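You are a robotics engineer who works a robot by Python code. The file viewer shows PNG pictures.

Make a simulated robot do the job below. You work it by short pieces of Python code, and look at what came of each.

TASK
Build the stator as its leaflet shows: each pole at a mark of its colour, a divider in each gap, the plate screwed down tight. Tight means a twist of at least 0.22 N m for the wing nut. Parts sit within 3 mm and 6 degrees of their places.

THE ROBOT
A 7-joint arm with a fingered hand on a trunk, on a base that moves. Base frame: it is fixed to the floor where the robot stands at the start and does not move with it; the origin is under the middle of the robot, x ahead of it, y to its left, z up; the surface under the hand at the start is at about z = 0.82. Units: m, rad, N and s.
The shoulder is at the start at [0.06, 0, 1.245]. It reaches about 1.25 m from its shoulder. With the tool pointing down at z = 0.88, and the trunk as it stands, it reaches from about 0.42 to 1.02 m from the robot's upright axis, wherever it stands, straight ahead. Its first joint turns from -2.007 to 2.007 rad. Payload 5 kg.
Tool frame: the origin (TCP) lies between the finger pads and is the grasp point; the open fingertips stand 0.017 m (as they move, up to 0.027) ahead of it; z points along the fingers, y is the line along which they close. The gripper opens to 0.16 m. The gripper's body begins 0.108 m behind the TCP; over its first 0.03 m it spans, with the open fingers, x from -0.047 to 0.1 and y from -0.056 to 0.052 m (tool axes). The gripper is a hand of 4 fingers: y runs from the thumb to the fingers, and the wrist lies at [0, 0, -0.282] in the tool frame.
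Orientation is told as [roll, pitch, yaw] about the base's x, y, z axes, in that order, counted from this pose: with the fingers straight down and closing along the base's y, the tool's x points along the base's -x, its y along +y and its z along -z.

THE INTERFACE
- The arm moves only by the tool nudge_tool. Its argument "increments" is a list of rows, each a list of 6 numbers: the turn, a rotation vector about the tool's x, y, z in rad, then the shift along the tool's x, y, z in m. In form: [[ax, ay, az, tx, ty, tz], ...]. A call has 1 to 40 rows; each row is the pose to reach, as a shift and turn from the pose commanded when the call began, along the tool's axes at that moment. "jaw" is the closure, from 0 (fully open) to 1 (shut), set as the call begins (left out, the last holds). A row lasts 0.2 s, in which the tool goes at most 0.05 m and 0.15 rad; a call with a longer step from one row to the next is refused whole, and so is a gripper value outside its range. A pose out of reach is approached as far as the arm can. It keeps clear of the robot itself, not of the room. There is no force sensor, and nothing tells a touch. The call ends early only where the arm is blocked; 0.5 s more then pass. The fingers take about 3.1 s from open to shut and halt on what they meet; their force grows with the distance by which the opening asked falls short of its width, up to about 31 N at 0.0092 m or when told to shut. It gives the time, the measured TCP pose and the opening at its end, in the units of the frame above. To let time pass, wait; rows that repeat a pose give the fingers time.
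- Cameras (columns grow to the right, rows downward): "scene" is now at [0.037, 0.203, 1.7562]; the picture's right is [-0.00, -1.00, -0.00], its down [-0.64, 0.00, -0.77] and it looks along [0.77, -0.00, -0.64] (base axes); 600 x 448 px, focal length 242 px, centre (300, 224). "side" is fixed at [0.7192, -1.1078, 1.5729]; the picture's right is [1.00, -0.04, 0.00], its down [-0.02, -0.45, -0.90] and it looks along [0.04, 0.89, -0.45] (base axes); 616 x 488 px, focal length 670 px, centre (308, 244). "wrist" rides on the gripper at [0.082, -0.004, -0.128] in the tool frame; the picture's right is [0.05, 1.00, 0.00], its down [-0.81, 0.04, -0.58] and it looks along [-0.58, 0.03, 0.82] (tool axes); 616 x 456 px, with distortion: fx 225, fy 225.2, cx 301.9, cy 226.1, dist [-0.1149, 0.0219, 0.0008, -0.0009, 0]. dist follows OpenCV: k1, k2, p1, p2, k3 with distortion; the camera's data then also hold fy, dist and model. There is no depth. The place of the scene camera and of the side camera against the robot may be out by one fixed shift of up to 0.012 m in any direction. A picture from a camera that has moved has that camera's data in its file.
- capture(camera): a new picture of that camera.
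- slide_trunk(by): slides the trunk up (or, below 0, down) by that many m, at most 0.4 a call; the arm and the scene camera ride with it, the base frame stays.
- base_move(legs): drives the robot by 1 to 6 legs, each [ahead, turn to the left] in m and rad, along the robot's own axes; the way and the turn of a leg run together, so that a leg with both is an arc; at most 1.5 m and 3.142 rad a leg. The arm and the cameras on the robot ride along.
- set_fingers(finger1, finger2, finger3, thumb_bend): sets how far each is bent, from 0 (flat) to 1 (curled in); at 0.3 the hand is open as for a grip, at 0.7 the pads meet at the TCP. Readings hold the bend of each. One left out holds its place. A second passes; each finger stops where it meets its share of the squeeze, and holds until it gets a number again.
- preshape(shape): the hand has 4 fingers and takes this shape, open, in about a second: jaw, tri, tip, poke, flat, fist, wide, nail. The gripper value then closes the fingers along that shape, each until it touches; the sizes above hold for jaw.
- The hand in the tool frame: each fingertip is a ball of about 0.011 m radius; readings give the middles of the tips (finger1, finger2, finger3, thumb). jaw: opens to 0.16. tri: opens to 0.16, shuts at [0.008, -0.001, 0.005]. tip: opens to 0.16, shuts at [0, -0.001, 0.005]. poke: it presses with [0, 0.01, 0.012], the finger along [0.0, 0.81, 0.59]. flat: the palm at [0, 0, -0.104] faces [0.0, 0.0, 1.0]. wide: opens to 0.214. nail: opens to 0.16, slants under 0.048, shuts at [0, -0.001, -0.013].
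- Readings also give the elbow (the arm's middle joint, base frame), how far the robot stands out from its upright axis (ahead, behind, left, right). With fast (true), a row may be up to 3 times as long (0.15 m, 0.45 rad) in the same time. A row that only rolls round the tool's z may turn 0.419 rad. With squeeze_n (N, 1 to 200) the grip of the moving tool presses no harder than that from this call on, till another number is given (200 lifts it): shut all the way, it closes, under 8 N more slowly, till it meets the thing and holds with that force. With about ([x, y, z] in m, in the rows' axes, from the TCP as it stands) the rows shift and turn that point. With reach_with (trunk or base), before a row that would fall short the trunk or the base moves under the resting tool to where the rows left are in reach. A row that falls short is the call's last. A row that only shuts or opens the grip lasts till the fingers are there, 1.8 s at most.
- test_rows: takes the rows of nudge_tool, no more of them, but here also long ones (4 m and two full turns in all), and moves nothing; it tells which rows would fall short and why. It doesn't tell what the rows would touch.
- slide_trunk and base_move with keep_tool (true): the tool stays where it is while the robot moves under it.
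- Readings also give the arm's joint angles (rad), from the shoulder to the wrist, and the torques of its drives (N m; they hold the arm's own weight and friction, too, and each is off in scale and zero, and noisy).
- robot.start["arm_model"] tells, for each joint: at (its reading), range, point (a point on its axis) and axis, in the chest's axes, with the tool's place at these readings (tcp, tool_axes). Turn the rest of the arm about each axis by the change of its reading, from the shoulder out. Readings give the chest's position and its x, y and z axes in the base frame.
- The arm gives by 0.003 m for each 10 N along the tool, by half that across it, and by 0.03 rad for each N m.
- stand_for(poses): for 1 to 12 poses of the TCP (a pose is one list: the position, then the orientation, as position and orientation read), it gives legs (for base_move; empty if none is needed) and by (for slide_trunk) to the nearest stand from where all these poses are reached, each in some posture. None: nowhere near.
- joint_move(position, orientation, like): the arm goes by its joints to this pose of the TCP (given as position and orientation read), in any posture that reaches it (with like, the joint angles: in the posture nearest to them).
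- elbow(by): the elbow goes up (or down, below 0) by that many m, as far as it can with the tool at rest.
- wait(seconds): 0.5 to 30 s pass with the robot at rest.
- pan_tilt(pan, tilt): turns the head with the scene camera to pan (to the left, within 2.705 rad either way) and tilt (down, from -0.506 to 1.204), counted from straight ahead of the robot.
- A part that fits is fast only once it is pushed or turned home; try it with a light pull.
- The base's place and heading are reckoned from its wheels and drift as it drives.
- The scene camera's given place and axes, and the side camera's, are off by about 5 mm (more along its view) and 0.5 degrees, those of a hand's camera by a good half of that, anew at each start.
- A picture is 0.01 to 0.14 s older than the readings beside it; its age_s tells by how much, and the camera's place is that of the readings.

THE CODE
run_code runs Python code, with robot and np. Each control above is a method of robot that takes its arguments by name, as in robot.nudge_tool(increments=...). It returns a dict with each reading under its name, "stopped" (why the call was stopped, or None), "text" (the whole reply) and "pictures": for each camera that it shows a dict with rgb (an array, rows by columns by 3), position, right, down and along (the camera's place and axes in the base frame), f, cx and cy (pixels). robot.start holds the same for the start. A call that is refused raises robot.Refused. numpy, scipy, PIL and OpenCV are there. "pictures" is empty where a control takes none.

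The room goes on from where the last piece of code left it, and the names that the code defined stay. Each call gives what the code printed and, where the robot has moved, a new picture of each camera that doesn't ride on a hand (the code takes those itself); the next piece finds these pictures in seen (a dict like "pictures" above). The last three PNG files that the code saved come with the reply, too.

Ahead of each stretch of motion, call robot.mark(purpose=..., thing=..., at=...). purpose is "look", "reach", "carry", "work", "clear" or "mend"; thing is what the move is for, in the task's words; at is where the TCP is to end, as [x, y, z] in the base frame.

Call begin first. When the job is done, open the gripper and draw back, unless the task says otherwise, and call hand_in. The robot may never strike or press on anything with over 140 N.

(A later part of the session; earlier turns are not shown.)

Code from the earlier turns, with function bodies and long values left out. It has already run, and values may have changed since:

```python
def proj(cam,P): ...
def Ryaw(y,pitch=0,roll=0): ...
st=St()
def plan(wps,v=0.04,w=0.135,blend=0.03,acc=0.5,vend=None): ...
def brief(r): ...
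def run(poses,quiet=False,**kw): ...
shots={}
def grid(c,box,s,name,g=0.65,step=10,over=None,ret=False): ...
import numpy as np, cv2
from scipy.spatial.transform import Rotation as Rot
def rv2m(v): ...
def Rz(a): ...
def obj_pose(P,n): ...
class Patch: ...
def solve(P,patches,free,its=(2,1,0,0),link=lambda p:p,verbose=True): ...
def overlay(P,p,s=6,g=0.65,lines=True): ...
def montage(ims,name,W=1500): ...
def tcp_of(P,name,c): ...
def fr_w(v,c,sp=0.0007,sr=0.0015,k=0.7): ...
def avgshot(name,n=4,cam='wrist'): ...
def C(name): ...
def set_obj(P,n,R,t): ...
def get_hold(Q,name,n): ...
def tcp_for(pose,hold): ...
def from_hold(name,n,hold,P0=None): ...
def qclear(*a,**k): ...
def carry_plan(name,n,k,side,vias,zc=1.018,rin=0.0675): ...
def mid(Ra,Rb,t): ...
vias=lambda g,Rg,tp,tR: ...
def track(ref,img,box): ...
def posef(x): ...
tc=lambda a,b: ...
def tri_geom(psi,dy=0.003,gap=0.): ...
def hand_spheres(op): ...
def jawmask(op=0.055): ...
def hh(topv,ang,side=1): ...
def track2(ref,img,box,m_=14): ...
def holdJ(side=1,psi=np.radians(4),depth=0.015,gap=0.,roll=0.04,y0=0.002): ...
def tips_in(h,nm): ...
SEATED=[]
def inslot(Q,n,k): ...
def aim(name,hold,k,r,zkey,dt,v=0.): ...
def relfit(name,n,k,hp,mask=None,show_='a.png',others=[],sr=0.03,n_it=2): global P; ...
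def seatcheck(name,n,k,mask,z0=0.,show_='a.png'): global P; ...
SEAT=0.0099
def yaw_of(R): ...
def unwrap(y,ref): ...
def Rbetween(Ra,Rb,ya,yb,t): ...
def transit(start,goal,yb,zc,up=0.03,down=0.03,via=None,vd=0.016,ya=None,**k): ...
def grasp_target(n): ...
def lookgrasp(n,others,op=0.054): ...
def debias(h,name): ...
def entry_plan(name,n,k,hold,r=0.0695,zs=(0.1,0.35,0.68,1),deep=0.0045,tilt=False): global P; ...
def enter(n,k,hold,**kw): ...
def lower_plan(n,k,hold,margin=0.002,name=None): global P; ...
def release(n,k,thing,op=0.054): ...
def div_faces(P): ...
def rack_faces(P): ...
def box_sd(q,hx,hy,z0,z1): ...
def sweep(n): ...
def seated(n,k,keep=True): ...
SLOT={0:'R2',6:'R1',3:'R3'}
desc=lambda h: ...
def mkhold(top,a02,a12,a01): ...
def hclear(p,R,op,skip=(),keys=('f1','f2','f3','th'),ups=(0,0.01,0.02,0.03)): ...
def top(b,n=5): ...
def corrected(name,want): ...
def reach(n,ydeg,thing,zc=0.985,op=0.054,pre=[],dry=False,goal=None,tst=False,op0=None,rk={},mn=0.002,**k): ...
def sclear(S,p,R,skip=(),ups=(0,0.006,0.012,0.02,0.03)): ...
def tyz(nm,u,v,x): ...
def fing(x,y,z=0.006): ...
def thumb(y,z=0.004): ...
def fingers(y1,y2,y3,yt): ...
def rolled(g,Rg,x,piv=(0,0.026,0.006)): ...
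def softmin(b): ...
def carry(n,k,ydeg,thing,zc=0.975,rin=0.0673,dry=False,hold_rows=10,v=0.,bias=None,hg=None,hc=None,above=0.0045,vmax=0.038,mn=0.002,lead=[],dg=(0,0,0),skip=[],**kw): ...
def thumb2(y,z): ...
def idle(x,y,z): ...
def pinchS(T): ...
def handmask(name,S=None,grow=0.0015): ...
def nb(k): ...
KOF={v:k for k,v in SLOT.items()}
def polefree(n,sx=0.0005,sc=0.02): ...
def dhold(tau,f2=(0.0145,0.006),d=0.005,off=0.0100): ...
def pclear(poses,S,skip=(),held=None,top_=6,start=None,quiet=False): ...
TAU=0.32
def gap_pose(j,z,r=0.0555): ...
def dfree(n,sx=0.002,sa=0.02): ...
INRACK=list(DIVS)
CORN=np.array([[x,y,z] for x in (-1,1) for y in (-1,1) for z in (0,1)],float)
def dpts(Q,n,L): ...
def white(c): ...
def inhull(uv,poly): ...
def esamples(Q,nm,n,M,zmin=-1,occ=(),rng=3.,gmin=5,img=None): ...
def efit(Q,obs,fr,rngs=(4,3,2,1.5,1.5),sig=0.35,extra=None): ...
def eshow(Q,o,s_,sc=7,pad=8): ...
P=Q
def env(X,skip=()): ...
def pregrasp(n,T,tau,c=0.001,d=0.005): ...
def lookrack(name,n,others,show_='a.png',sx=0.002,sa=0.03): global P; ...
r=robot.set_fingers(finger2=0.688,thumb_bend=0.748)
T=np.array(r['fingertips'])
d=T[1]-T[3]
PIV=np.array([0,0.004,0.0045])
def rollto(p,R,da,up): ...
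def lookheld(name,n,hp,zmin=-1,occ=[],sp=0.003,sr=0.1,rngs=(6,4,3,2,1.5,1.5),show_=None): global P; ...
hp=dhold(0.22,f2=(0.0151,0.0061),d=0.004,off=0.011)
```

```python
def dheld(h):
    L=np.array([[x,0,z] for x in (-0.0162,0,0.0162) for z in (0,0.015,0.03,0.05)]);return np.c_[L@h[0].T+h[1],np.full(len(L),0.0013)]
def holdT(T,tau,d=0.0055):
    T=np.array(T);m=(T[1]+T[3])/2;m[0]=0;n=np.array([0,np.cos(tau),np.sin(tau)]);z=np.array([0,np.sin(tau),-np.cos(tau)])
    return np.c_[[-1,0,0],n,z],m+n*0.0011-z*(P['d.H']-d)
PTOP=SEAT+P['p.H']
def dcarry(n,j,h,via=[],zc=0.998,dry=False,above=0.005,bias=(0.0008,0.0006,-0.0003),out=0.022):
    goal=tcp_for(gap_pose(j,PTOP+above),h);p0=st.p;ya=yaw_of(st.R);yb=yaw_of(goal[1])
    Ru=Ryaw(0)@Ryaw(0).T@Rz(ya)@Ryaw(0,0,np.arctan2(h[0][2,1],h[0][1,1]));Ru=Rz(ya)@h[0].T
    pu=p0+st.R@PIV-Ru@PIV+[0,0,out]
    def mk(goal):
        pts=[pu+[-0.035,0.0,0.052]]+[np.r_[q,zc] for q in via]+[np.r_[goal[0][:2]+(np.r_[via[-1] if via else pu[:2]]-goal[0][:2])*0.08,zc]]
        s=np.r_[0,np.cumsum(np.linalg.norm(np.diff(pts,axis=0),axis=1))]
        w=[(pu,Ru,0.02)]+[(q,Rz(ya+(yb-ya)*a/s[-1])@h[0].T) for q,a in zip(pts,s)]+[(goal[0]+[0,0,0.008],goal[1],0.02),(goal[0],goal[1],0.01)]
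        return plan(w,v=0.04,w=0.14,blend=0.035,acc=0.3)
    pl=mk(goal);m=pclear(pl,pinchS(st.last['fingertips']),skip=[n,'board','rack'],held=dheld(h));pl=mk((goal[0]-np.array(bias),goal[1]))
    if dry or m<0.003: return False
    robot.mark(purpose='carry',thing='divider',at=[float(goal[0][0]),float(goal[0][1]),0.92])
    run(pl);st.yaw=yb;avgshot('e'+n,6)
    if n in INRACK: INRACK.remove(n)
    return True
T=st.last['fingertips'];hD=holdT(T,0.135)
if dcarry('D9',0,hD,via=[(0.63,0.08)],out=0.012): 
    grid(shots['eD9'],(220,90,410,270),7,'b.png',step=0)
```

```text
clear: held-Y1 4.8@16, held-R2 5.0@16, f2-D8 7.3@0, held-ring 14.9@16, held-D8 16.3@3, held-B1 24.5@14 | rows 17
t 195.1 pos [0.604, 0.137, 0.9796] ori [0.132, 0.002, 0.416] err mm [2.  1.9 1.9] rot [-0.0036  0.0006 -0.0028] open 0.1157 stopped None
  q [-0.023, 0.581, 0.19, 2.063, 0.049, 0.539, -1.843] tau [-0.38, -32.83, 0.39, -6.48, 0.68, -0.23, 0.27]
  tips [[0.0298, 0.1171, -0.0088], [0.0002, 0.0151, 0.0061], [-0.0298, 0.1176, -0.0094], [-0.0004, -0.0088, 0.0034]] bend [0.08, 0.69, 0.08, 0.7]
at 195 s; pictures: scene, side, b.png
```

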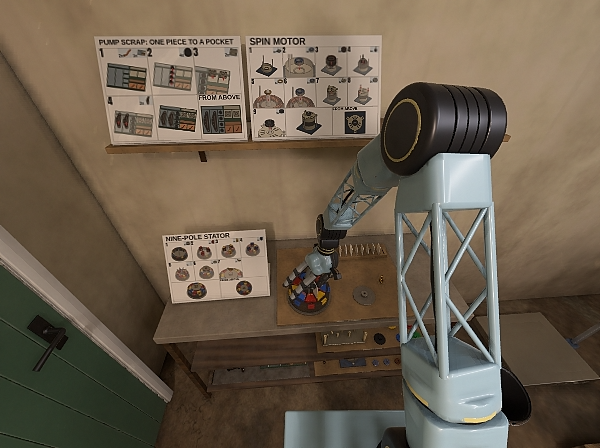

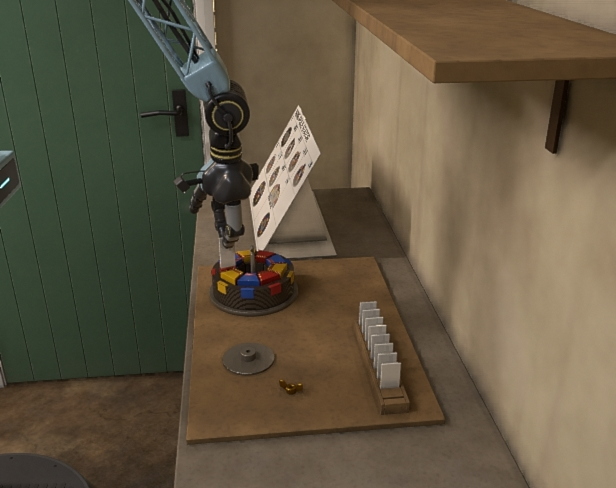

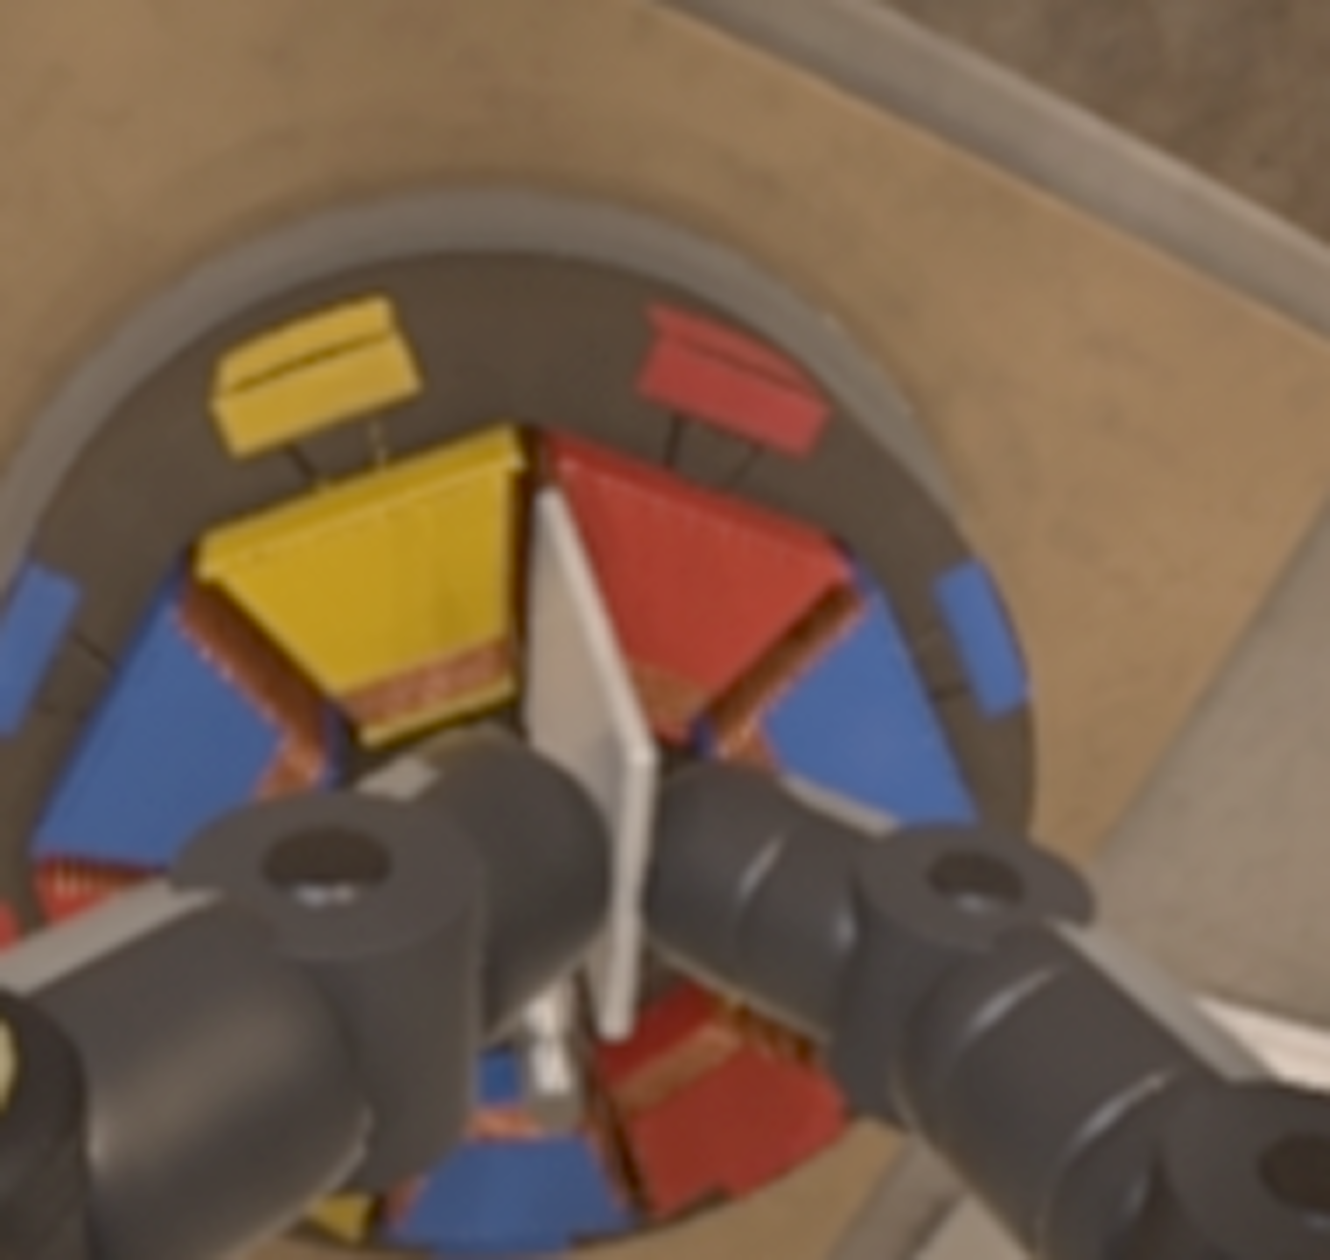

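```python
def gapline(j):
    cs=[]
    for k,s in ((j,1),((j+1)%9,-1)):
        R,t=obj_pose(P,SLOT[k]);cs.append(np.array([[0,s*P['p.Wb']/2,P['p.H']],[-P['p.L'],s*P['p.Wf']/2,P['p.H']]])@R.T+t)
    m=(cs[0]+cs[1])/2;w=np.linalg.norm(cs[0]-cs[1],axis=1);return m,w
def gapframe(j):
    m,w=gapline(j);u=m[0]-m[1];u[2]=0;u/=np.linalg.norm(u);R=np.c_[u,[-u[1],u[0],0],[0,0,1]];c=np.array([P['ring.x'],P['ring.y'],P['zb']+PTOP]);o=m[0].copy();o[2]=c[2];o-=u*((o-c)@u);return R,o,w
def ingap(n,j):
    R,o,w=gapframe(j);X=(dpts(P,n,np.array([[1,0,0],[-1,0,0],[1,0,1],[-1,0,1]],float))-o)@R
    if X[0,0]<X[1,0]: X=X[[1,0,3,2]]
    print('gap %d (w %.1f/%.1f): bottom outer %s inner %s | top outer %s inner %s'%((j,w[0]*1e3,w[1]*1e3)+tuple(np.round(x*1e3,1) for x in X)));return X
def dmask(name,ns,g=3):
    m=np.zeros((456,616),np.uint8);c=C(name)
    for n in ns:
        L=CORN.copy();zb_=obj_pose(P,n)[1][2];L[:,2]=np.maximum(L[:,2],(P['zb']+PTOP-0.006-zb_)/P['d.H'])
        cv2.fillConvexPoly(m,cv2.convexHull(proj(c,dpts(P,n,L)).round().astype(np.int32)),1)
    return cv2.dilate(m,np.ones((g,g),np.uint8))==0
PLACED={}
def ringfit(name,j,ns,poles=True,its=(2,1.5,1,0.5,0)):
    global P
    c=shots[name];f_=fr_w(name,c)
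    if 'v_%s.x'%name not in P: P.update({a:b[0] for a,b in f_.items()})
    M=handmask(name)&dmask(name,ns+list(PLACED.values()),5);two=[SLOT[j],SLOT[(j+1)%9]];oth=[SLOT[(j-1)%9],SLOT[(j+2)%9]]
    fr={a:(b[0],b[1]*2) for a,b in f_.items()}
    if poles:
        for n in two: fr.update({n+'.x':(None,0.0004),n+'.y':(None,0.0004),n+'.c':(None,0.015)})
    ps=[Patch(P,name,c,['ring'],ctx=SEATED,mask=M,ss=3,gs=16)]+[Patch(P,name,c,[n],ctx=['ring']+nb(KOF[n]),mask=M,ss=6,gs=12) for n in two]
    P,sd=solve(P,ps,fr,its=its,verbose=False);print('dev',np.round([P['v_%s.%s'%(name,k)]*1e3 for k in 'xyzabc'],1),'res',[round(float(p.sc),1) for p in ps if hasattr(p,'sc')]);return ps
def gapfit(name,n,j,hp,poles=True,show_='a.png',**k):
    global P
    P.update({a:b[0] for a,b in fr_w(name,shots[name]).items()})
    zmin=k.pop('zmin',-1)
    h,_=lookheld(name,n,hp,zmin=zmin,**k);ps=ringfit(name,j,[n],poles);h,im=lookheld(name,n,h,zmin=zmin,sp=k.get('sp',0.003),rngs=(2,1.5,1.5));ingap(n,j)
    if show_: montage([im]+[overlay(P,p,7) for p in ps[1:] if p.ok],show_)
    return h
hold=gapfit('eD9','D9',0,hD)
```

```text
eD9 tilt 0.139 (tips 0.112, dist 24.1) swing -0.011 yaw -0.006 finger [-1.5 10.7 -5.9] thumb [ -0.7 -13.3  -6.5] n 62 res 0.08
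dev [ 0.7  1.4  1.6 -3.2  3.4 -3.8] res [2.8, 3.0, 4.4]
eD9 tilt 0.139 (tips 0.112, dist 24.1) swing -0.011 yaw -0.007 finger [-1.5 10.7 -5.8] thumb [ -0.8 -13.3  -6.4] n 62 res 0.08
gap 0 (w 5.0/4.9): bottom outer [71.2 -0.5  7.7] inner [38.8 -0.2  7.2] | top outer [70.1 -0.8 77.3] inner [37.7 -0.6 76.8]
at 195 s; pictures: a.png
```

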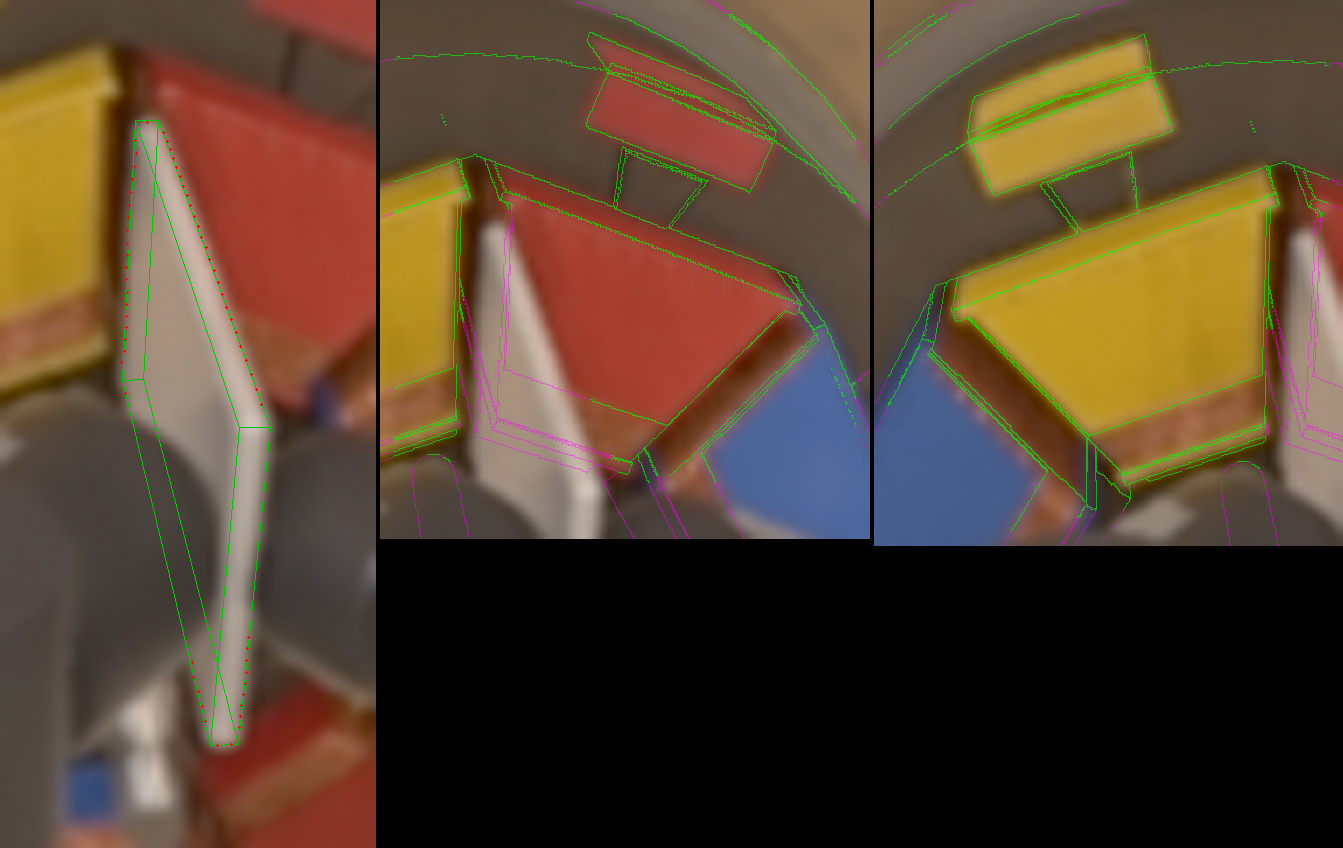

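```python
RD=0.0555
def dtarget(name,n,j,zb_,rot=0.8,r=RD):
    Rg,o,w=gapframe(j);R,t=obj_pose(P,n);Rt=Rg if Rg[:,0]@R[:,0]>0 else Rg@Rz(np.pi)
    rv=Rot.from_matrix(Rt@R.T).as_rotvec()*rot;dR=rv2m(rv);tt=o+Rg@[r,0,zb_];p,Rh=tcp_of(P,name,shots[name]);pc,Rc=shots[name]['cmd']
    return pc+(tt+dR@(p-t)-p),dR@Rc,t[2]-o[2],rv
def denter(n,j,h,deep=0.008,zs=(0.1,0.35,0.7,1),**k):
    p,R,z0,rv=dtarget('e'+n,n,j,-deep,**k);d=p-st.p;print('shift',np.round(d*1e3,1),'turn',np.round(rv*1e3,1))
    run([(np.r_[p[:2],st.p[2]+d[2]*z],R) for z in zs],quiet=True);avgshot('f'+n,6)
    return gapfit('f'+n,n,j,h,zmin=P['zb']+PTOP+0.002,rngs=(3,2,1.5),sp=0.0015)
hold=denter('D9',0,hold)
```

```text
shift [ -1.   -1.1 -15.5] turn [ 9.  -9.9  6.1]
fD9 tilt 0.137 (tips 0.112, dist 24.1) swing -0.011 yaw -0.005 finger [-1.4 10.8 -6. ] thumb [ -0.7 -13.3  -6.6] n 38 res 0.04
dev [ 0.3  1.3  0.2  0.6  5.4 -1.3] res [2.7, 2.8, 4.3]
fD9 tilt 0.138 (tips 0.112, dist 24.1) swing -0.011 yaw -0.005 finger [-1.3 10.8 -6.1] thumb [ -0.6 -13.3  -6.7] n 38 res 0.04
gap 0 (w 5.1/4.7): bottom outer [72.3 -0.3 -8.9] inner [39.9 -0.5 -9. ] | top outer [72.1  0.  60.7] inner [39.7 -0.2 60.6]
at 197 s; pictures: scene, side, a.png
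```

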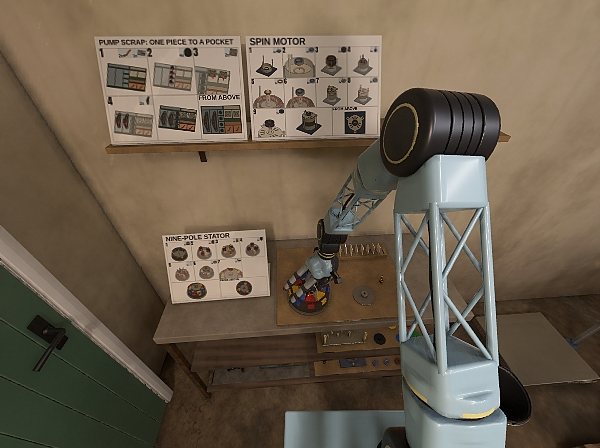

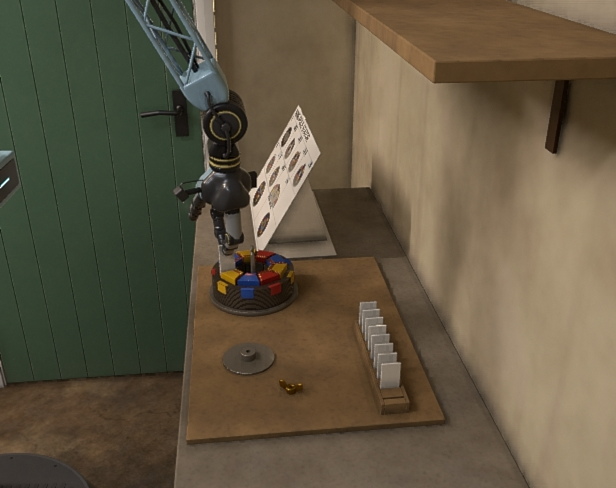

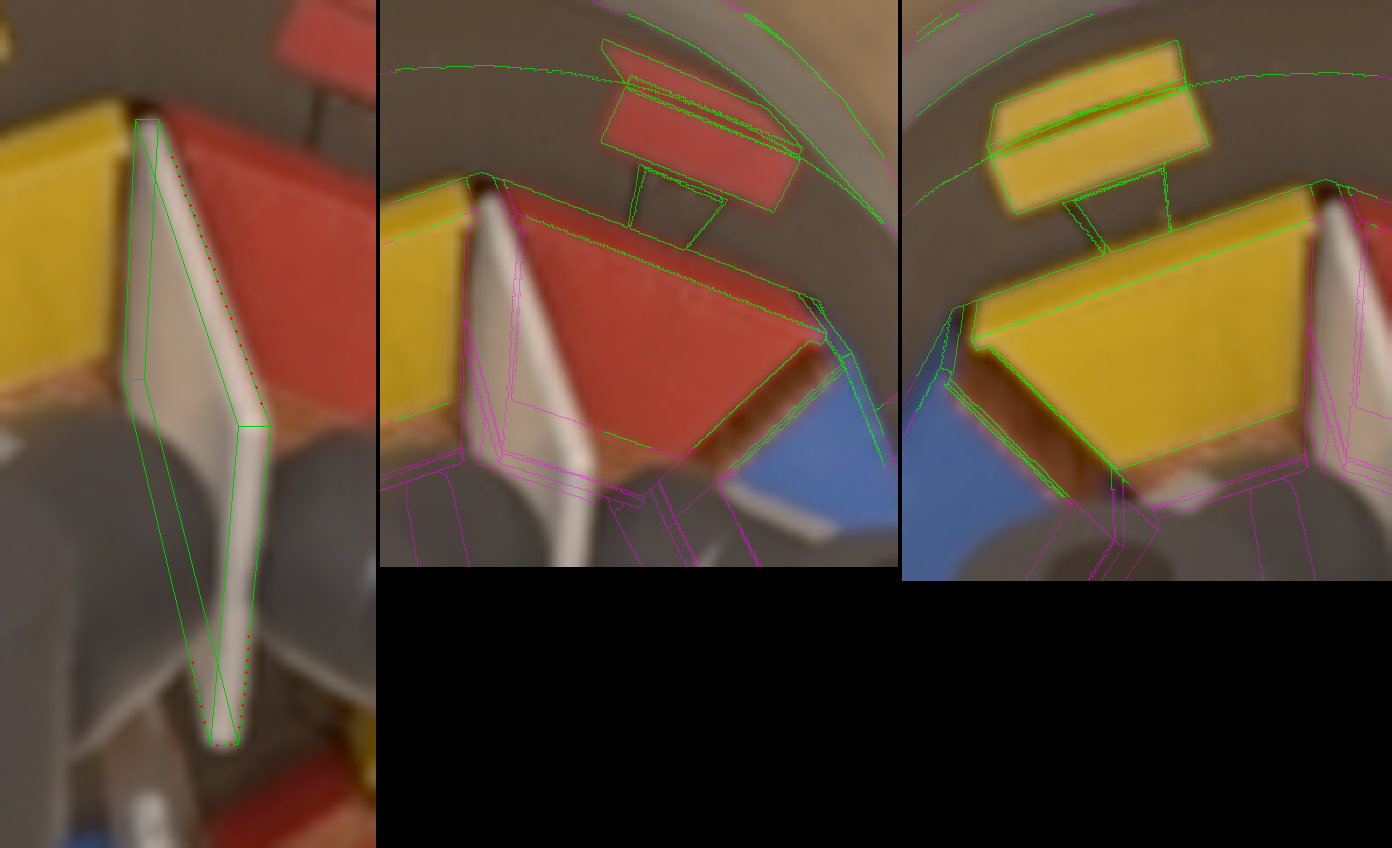

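```python
def dlower(n,j,h,name=None,margin=0.002,r=RD):
    name=name or 'f'+n;T=np.array(st.last['fingertips']);q=(T[[1,3]]-h[1])@h[0];low=min(q[0,2]-0.011,q[1,2]-0.012)
    p,R,z0,rv=dtarget(name,n,j,-(low-margin),rot=0.5,r=r);d=p-st.p;print('down',np.round(d*1e3,1),'left',round((P['p.H']-(low-margin))*1e3,1))
    m=5;ts=np.arange(1,m+1)/m;zs=0.45*ts+0.55*(0.5-0.5*np.cos(np.pi*ts))
    return [(st.p+d*np.array([min(1,z*2),min(1,z*2),z]),R) for z in zs]
def dseat(name,n,j,show_='a.png',z0=SEAT):
    global P
    P.update({a:b[0] for a,b in fr_w(name,shots[name]).items()})
    Rg,o,w=gapframe(j);R,t=obj_pose(P,n);Rt=Rg if Rg[:,0]@R[:,0]>0 else Rg@Rz(np.pi);t0=o+Rg@[RD,0,0];t0[2]=P['zb']+z0;set_obj(P,n,Rt,t0)
    ps=ringfit(name,j,[n],poles=False,its=(2,1.5,1,0.5));M=handmask(name,grow=0.0007)
    fr={n+'.'+k:(None,{'x':0.003,'y':0.003,'z':0.005}.get(k,0.03)) for k in 'xyzabc'}
    def extra(Z):
        X=(dpts(Z,n,np.array([[1,0,0],[-1,0,0],[1,0,0.84],[-1,0,0.84]],float))-o)@Rg;return list(X[:,1]/0.001)+[(X[0,2]-X[1,2])/0.0003]
    P,sd,out=efit(P,[dict(v=name,n=n,M=M,zmin=P['zb']+PTOP+0.001)],fr,rngs=(5,4,3,2,1.5,1.5),extra=extra);X=ingap(n,j);print('sd z',round(sd[n+'.z']*1e3,2),'n',len(out[0][2]))
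    if show_: montage([eshow(P,out[0][0],out[0][1],8,pad=14),np.array(grid(shots[name],(230,110,400,280),6,None,step=0,ret=True))],show_)
    return X
OPEN=dict(finger2=0.66,thumb_bend=0.705)
def drelease(n,j):
    robot.mark(purpose='clear',thing='divider',at=[float(a) for a in st.p])
    r=robot.set_fingers(**OPEN);st.last=r;print(r['time_s'],r['fingertips'][1],r['fingertips'][3]);avgshot('s'+n,6);return dseat('s'+n,n,j)
run(dlower('D9',0,hold));avgshot('lD9',4);hold=gapfit('lD9','D9',0,hold,poles=False,zmin=P['zb']+PTOP+0.002,rngs=(3,2,1.5),sp=0.0015,show_='b.png')
```

```text
down [  0.5  -0.  -39.9] left 9.7
t 197.9 pos [0.6031, 0.1376, 0.9214] ori [0.134, -0.015, 0.425] err mm [ 1.5  3.7 -0.9] rot [-0.0024 -0.0019  0.0031] open 0.1157 stopped None
  q [-0.017, 0.681, 0.194, 2.073, 0.031, 0.417, -1.854] tau [-1.4, -37.15, 0.0, -5.76, 0.42, -0.22, 0.24]
  tips [[0.0298, 0.1171, -0.0088], [0.0002, 0.0151, 0.0061], [-0.0298, 0.1176, -0.0094], [-0.0004, -0.0088, 0.0034]] bend [0.08, 0.69, 0.08, 0.7]
lD9 tilt 0.136 (tips 0.112, dist 24.1) swing -0.020 yaw -0.013 finger [-1.3 10.9 -6.1] thumb [ -0.4 -13.2  -6.7] n 22 res 0.03
dev [ 0.6  2.6 -0.4 -0.6 -0.5  2.5] res [2.8, 3.0, 4.2]
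lD9 tilt 0.136 (tips 0.112, dist 24.1) swing -0.025 yaw -0.014 finger [-1.3 10.9 -6.2] thumb [ -0.4 -13.2  -6.7] n 22 res 0.03
gap 0 (w 5.1/4.7): bottom outer [ 71.6  -0.8 -49.4] inner [ 39.1  -0.8 -49.7] | top outer [70.9 -0.8 20.2] inner [38.4 -0.8 19.9]
at 198 s; pictures: scene, side, b.png
```

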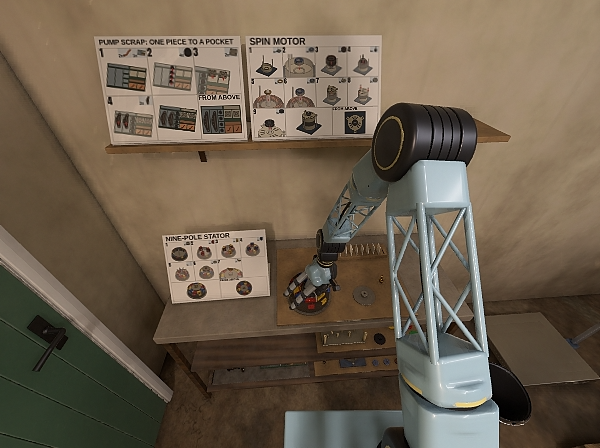

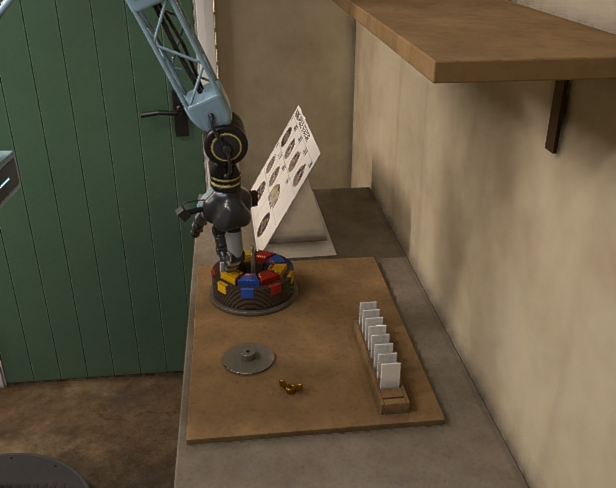

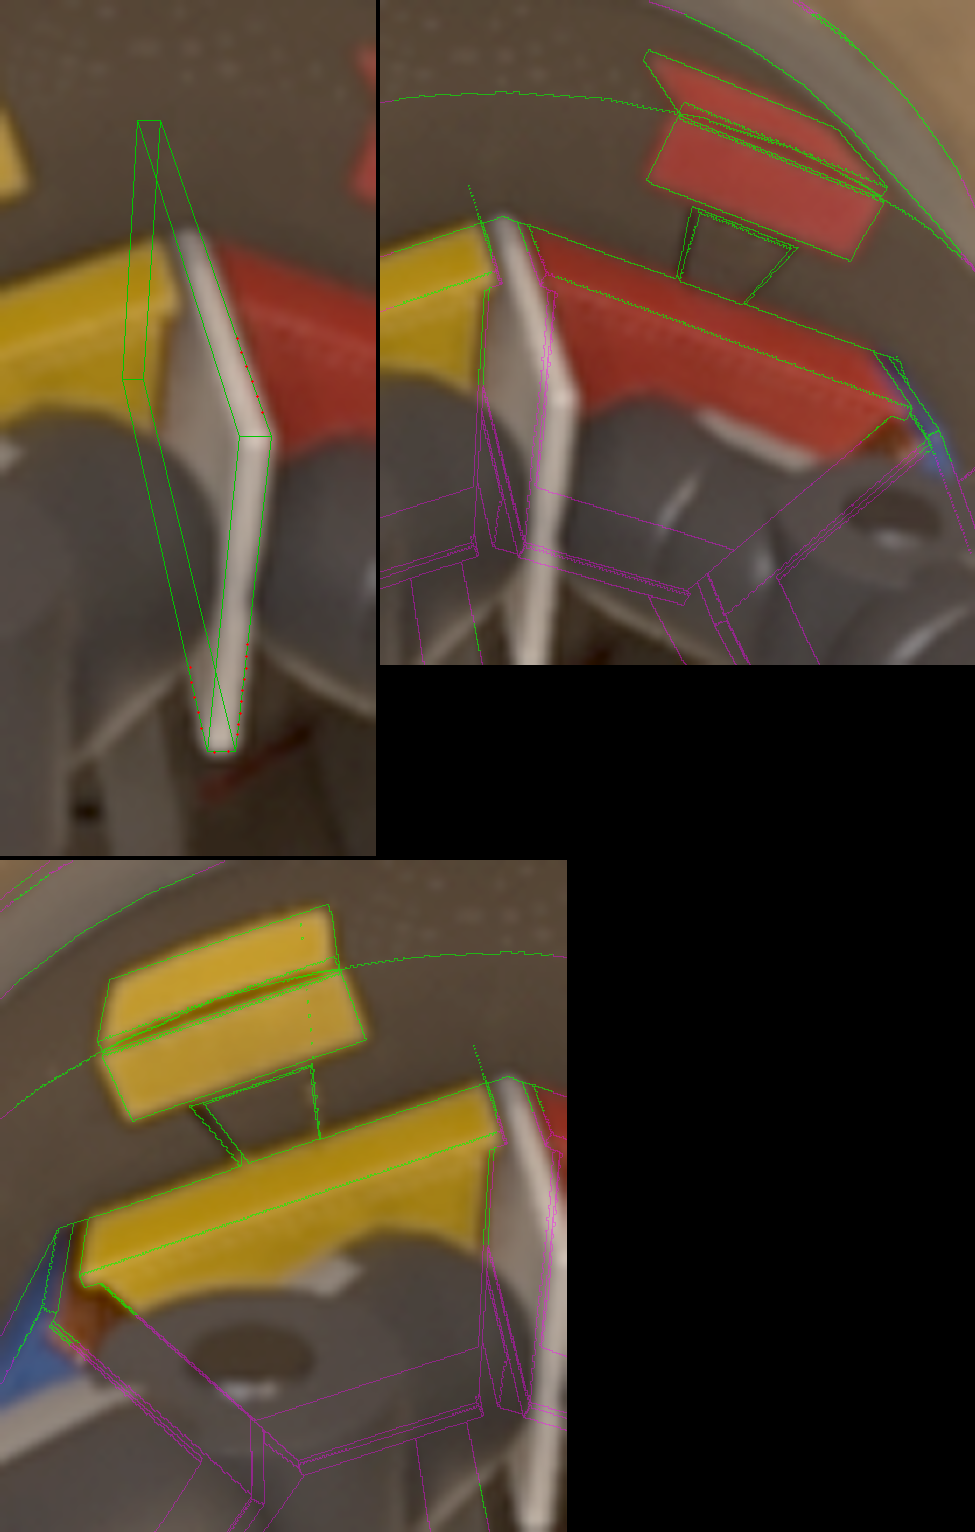

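```python
X=drelease('D9',0)
```

```text
199.2 [0.0003, 0.0186, 0.0062] [0.0005, -0.0121, 0.0047]
dev [ 0.6  2.3  0.6 -0.9 -2.2  2.5] res [2.4, 2.6, 3.8]
gap 0 (w 5.1/4.7): bottom outer [ 72.3  -0.1 -60.7] inner [ 39.8   0.1 -60.7] | top outer [72.3 -0.   8.9] inner [39.8  0.2  8.9]
sd z 1.95 n 29
at 199 s; pictures: scene, side, a.png
```

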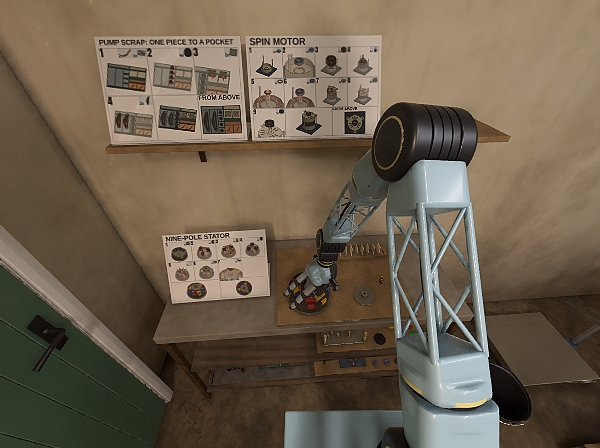

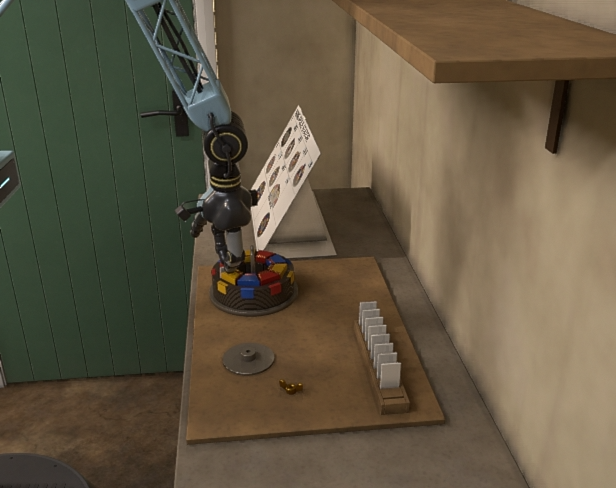

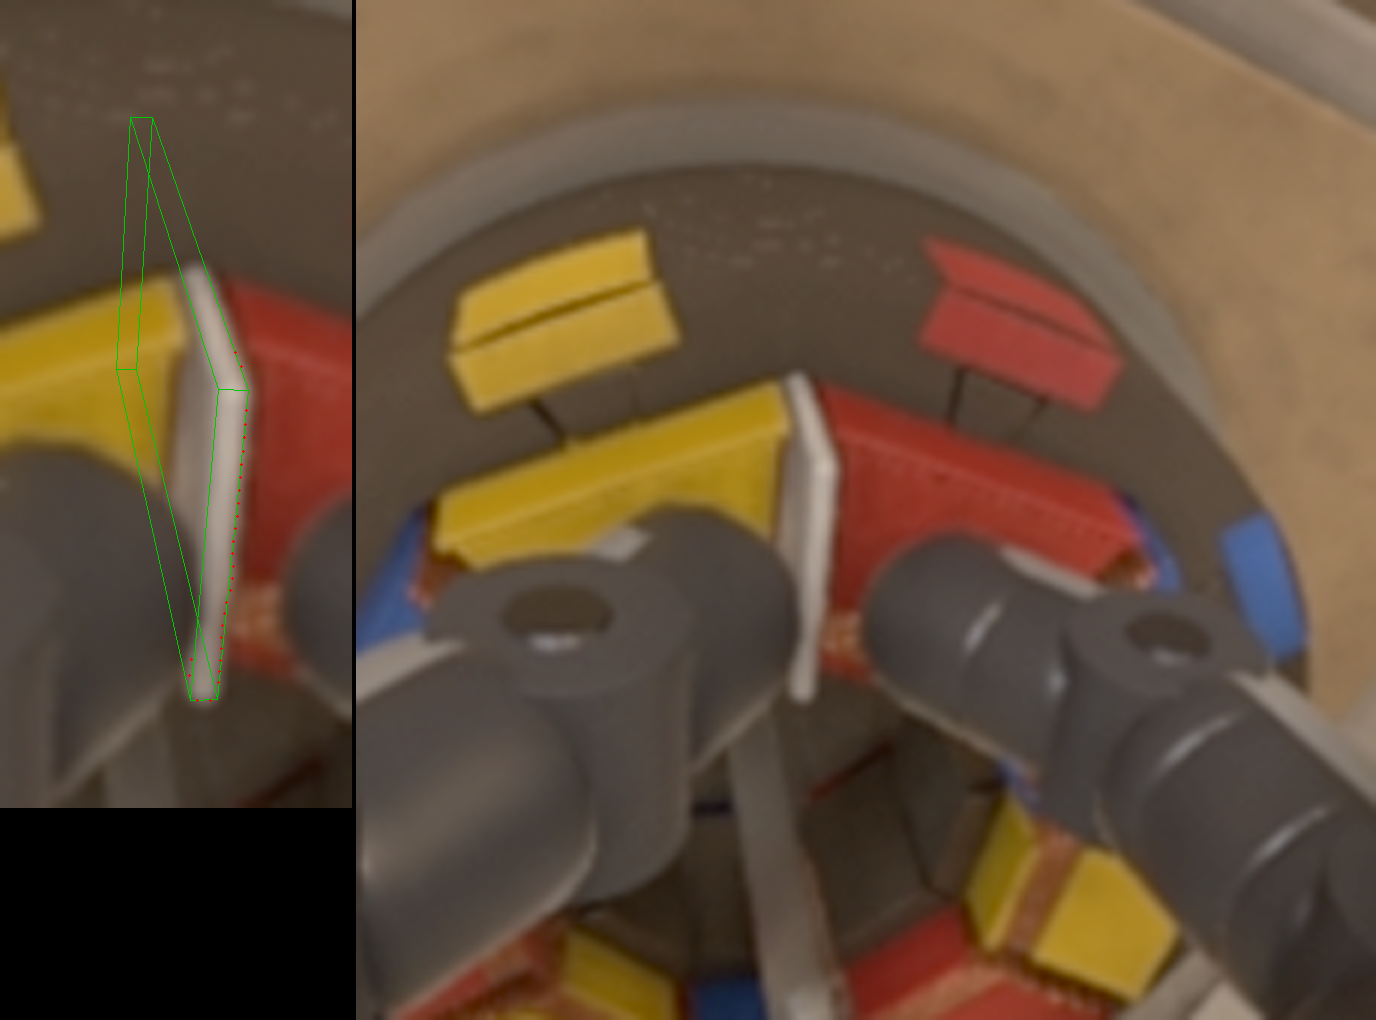

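```python
def placed(n,j):
    Rg,o,w=gapframe(j);R,t=obj_pose(P,n);q=(t-o)@Rg;Rt=Rg if Rg[:,0]@R[:,0]>0 else Rg@Rz(np.pi);t0=o+Rg@[q[0],0,0];t0[2]=P['zb']+SEAT;set_obj(P,n,Rt,t0);PLACED[j]=n
def dreach(n,zc=0.978,via=None,dry=False,bias=(0.001,0.001,0.0)):
    T=st.last['fingertips'];g=pregrasp(n,T,TAU);goal=(g[0]+[0,0,0.017]-np.array(bias),g[1])
    pl,yb=transit((st.p,st.R),goal,0.07,zc,up=0.025,down=0.018,via=via,vd=0.014);m=pclear(pl[1:],pinchS(T),start=pl[0])
    if dry or m<0.003: return False
    robot.mark(purpose='reach',thing='divider',at=[float(a) for a in g[0]])
    run(pl,quiet=True);st.yaw=yb;avgshot('g'+n,6);k=int(n[1]);lookrack('g'+n,n,['D%d'%i for i in range(k-1,max(0,k-4),-1)]);return True
CLOSE=dict(finger2=0.688,thumb_bend=0.742)
def dgrasp(n):
    T=st.last['fingertips'];g=pregrasp(n,T,TAU,d=0.0053);print(top(sclear(pinchS(T),*g),3));gc=corrected('g'+n,g);print(np.round((gc[0]-st.p)*1e3,1))
    run([(st.p+(gc[0]-st.p)*np.array([min(1,a*2.5),min(1,a*2.5),a]),gc[1]) for a in (0.25,0.65,0.92,1)],quiet=True)
    r=robot.set_fingers(**CLOSE);st.last=r;T=np.array(r['fingertips']);d=T[1]-T[3];print(r['time_s'],T[1],T[3],r['bend'],'dist %.1f tilt %.3f'%(np.linalg.norm(d)*1e3,np.arctan2(d[2],d[1])))
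    avgshot('i'+n,4);return np.linalg.norm(d),np.arctan2(d[2],d[1])
placed('D9',0)
dreach('D8',via=[(0.64,0.085)])
```

```text
clear: th-D8 5.4@15, f2-D8 5.7@15, f2-D9 9.0@0, f2-D7 9.5@15, th-D9 9.8@0, th-Y1 12.6@0 | rows 16
v_gD8.x 0.51(0.39)  v_gD8.y 2.08(0.56)  v_gD8.z 0.55(0.57)  v_gD8.a 2.19(2.18)  v_gD8.b 2.08(2.16)  v_gD8.c 0.19(2.11)  D8.x 892.55(0.36)  D8.y -197.83(0.43)  D8.c 75.39(7.77)  D8.a -31.45(8.03)  D8.b -1.03(4.54)  D7.x 890.51(0.34)  D7.y -169.62(0.43)  D7.c 77.27(8.15)  D7.a -24.01(8.55)  D7.b -0.82(4.33)  D6.x 888.45(0.33)  D6.y -141.63(0.46)  D6.c 79.06(7.96)  D6.a -23.79(9.74)  D6.b -0.40(4.37)  D5.x 886.62(0.33)  D5.y -113.88(0.47)  D5.c 67.12(8.38)  D5.a -43.08(10.77)  D5.b -0.70(4.27)
[('D8', 37, 0.08), ('D7', 28, 0.08), ('D6', 34, 0.06), ('D5', 41, 0.05)]
th-D8 4.6, f2-D8 7.2, f2-D7 8.5, th-D7 31.9
at 203 s; pictures: scene, side, a.png
```

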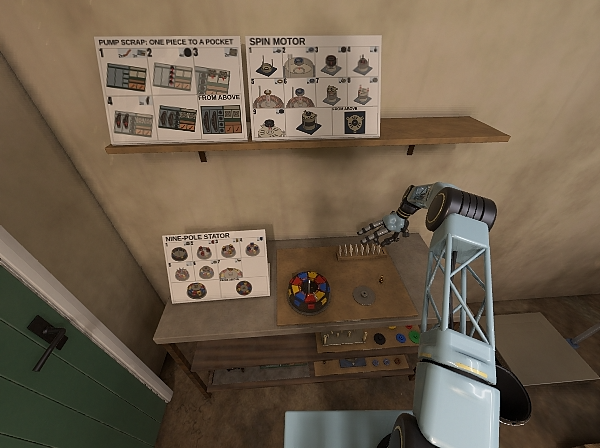

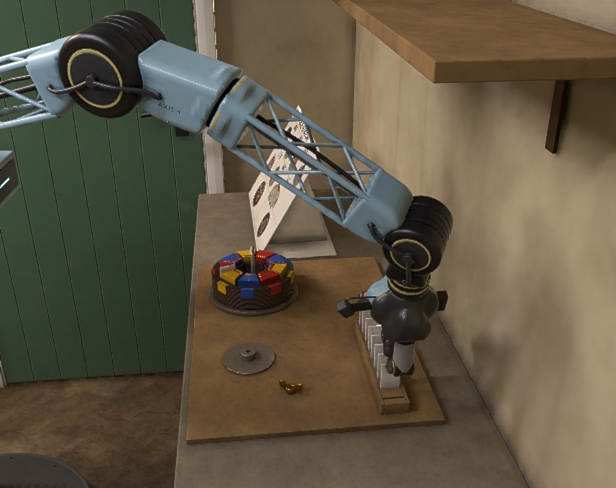

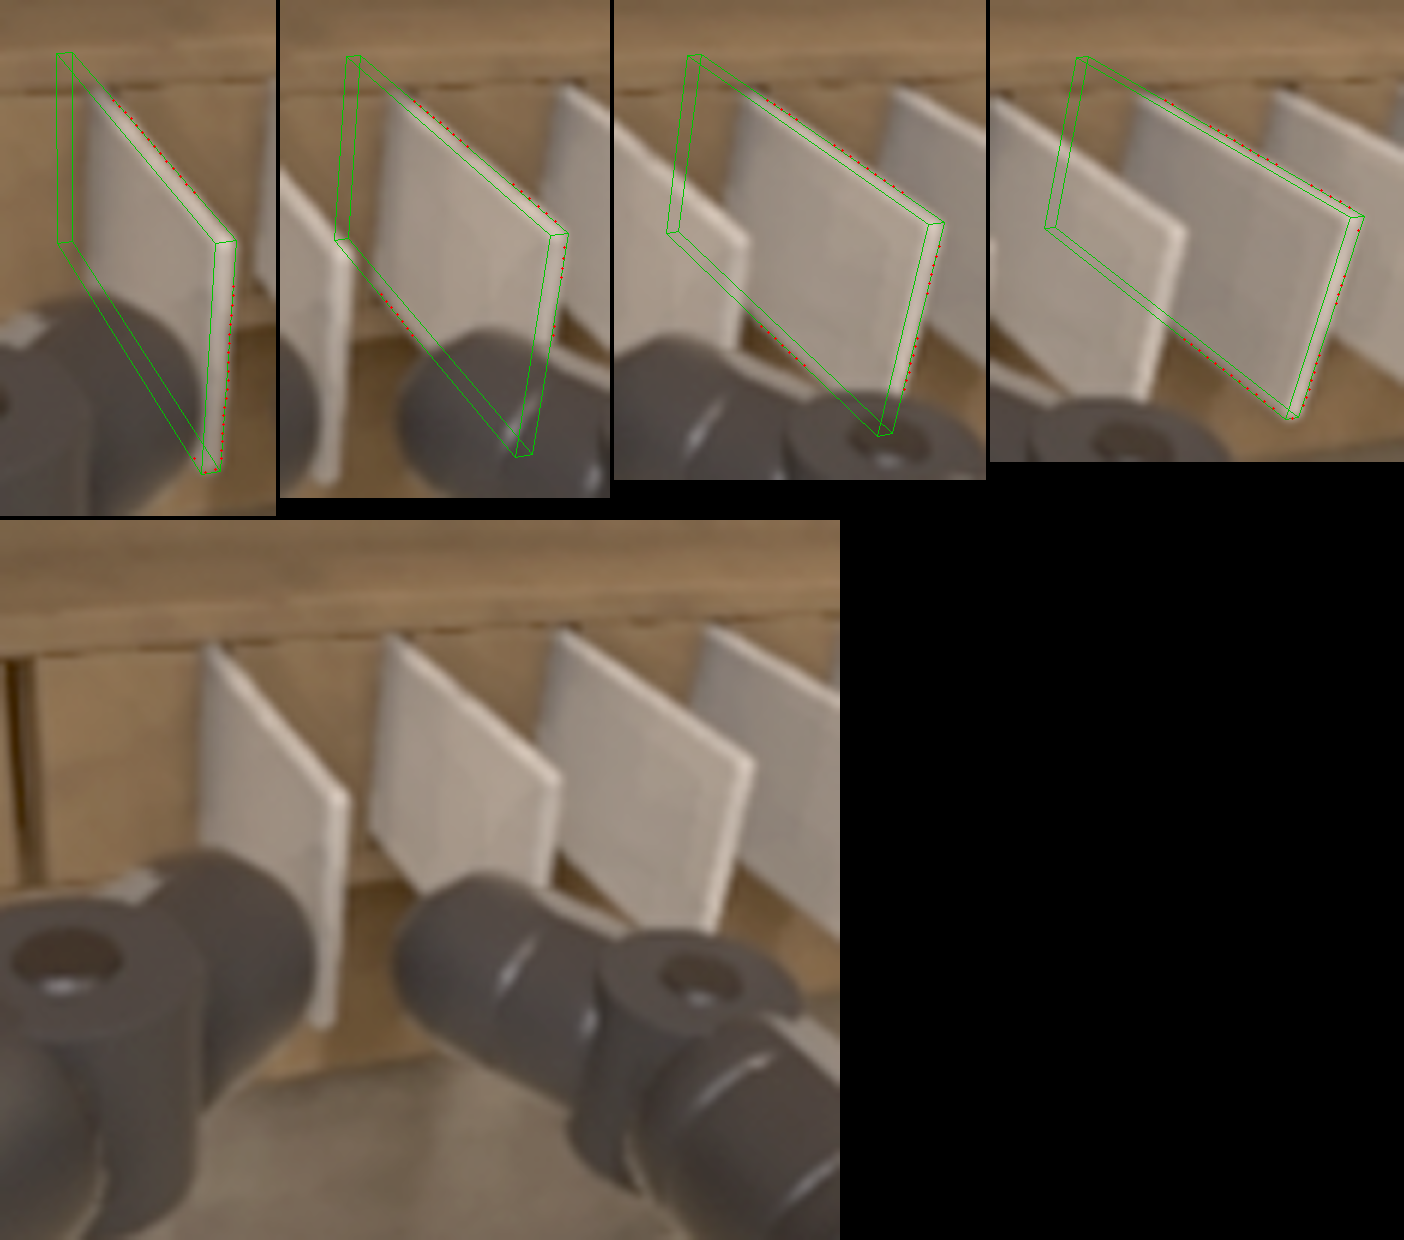

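```python
dd,tl=dgrasp('D8');lookrack('iD8','D8',['D7','D6'])
```

```text
f2-D7 0.1, f2-D8 1.0, th-D8 4.2
[  0.4  -0.6 -17.9]
205.3 [-0.0002  0.0161  0.0071] [ 0.0001 -0.0049 -0.0003] [0.08, 0.67, 0.08, 0.73] dist 22.3 tilt 0.339
v_iD8.x 1.19(0.49)  v_iD8.y 1.67(0.69)  v_iD8.z -0.35(0.71)  v_iD8.a 2.64(2.22)  v_iD8.b 3.03(2.19)  v_iD8.c -1.71(2.20)  D8.x 892.60(0.38)  D8.y -197.82(0.44)  D8.c 77.04(8.40)  D8.a -29.69(9.17)  D8.b 0.33(4.67)  D7.x 890.50(0.36)  D7.y -169.69(0.45)  D7.c 77.74(9.91)  D7.a -22.61(9.04)  D7.b -0.78(4.28)  D6.x 888.41(0.35)  D6.y -141.71(0.47)  D6.c 79.33(9.14)  D6.a -19.30(10.43)  D6.b -1.28(4.42)
[('D8', 26, 0.06), ('D7', 22, 0.04), ('D6', 28, 0.05)]
f2-D8 -1.2, th-D8 -1.0, f2-D7 1.5, f2-D6 25.9
at 205 s; pictures: scene, side, a.png
```

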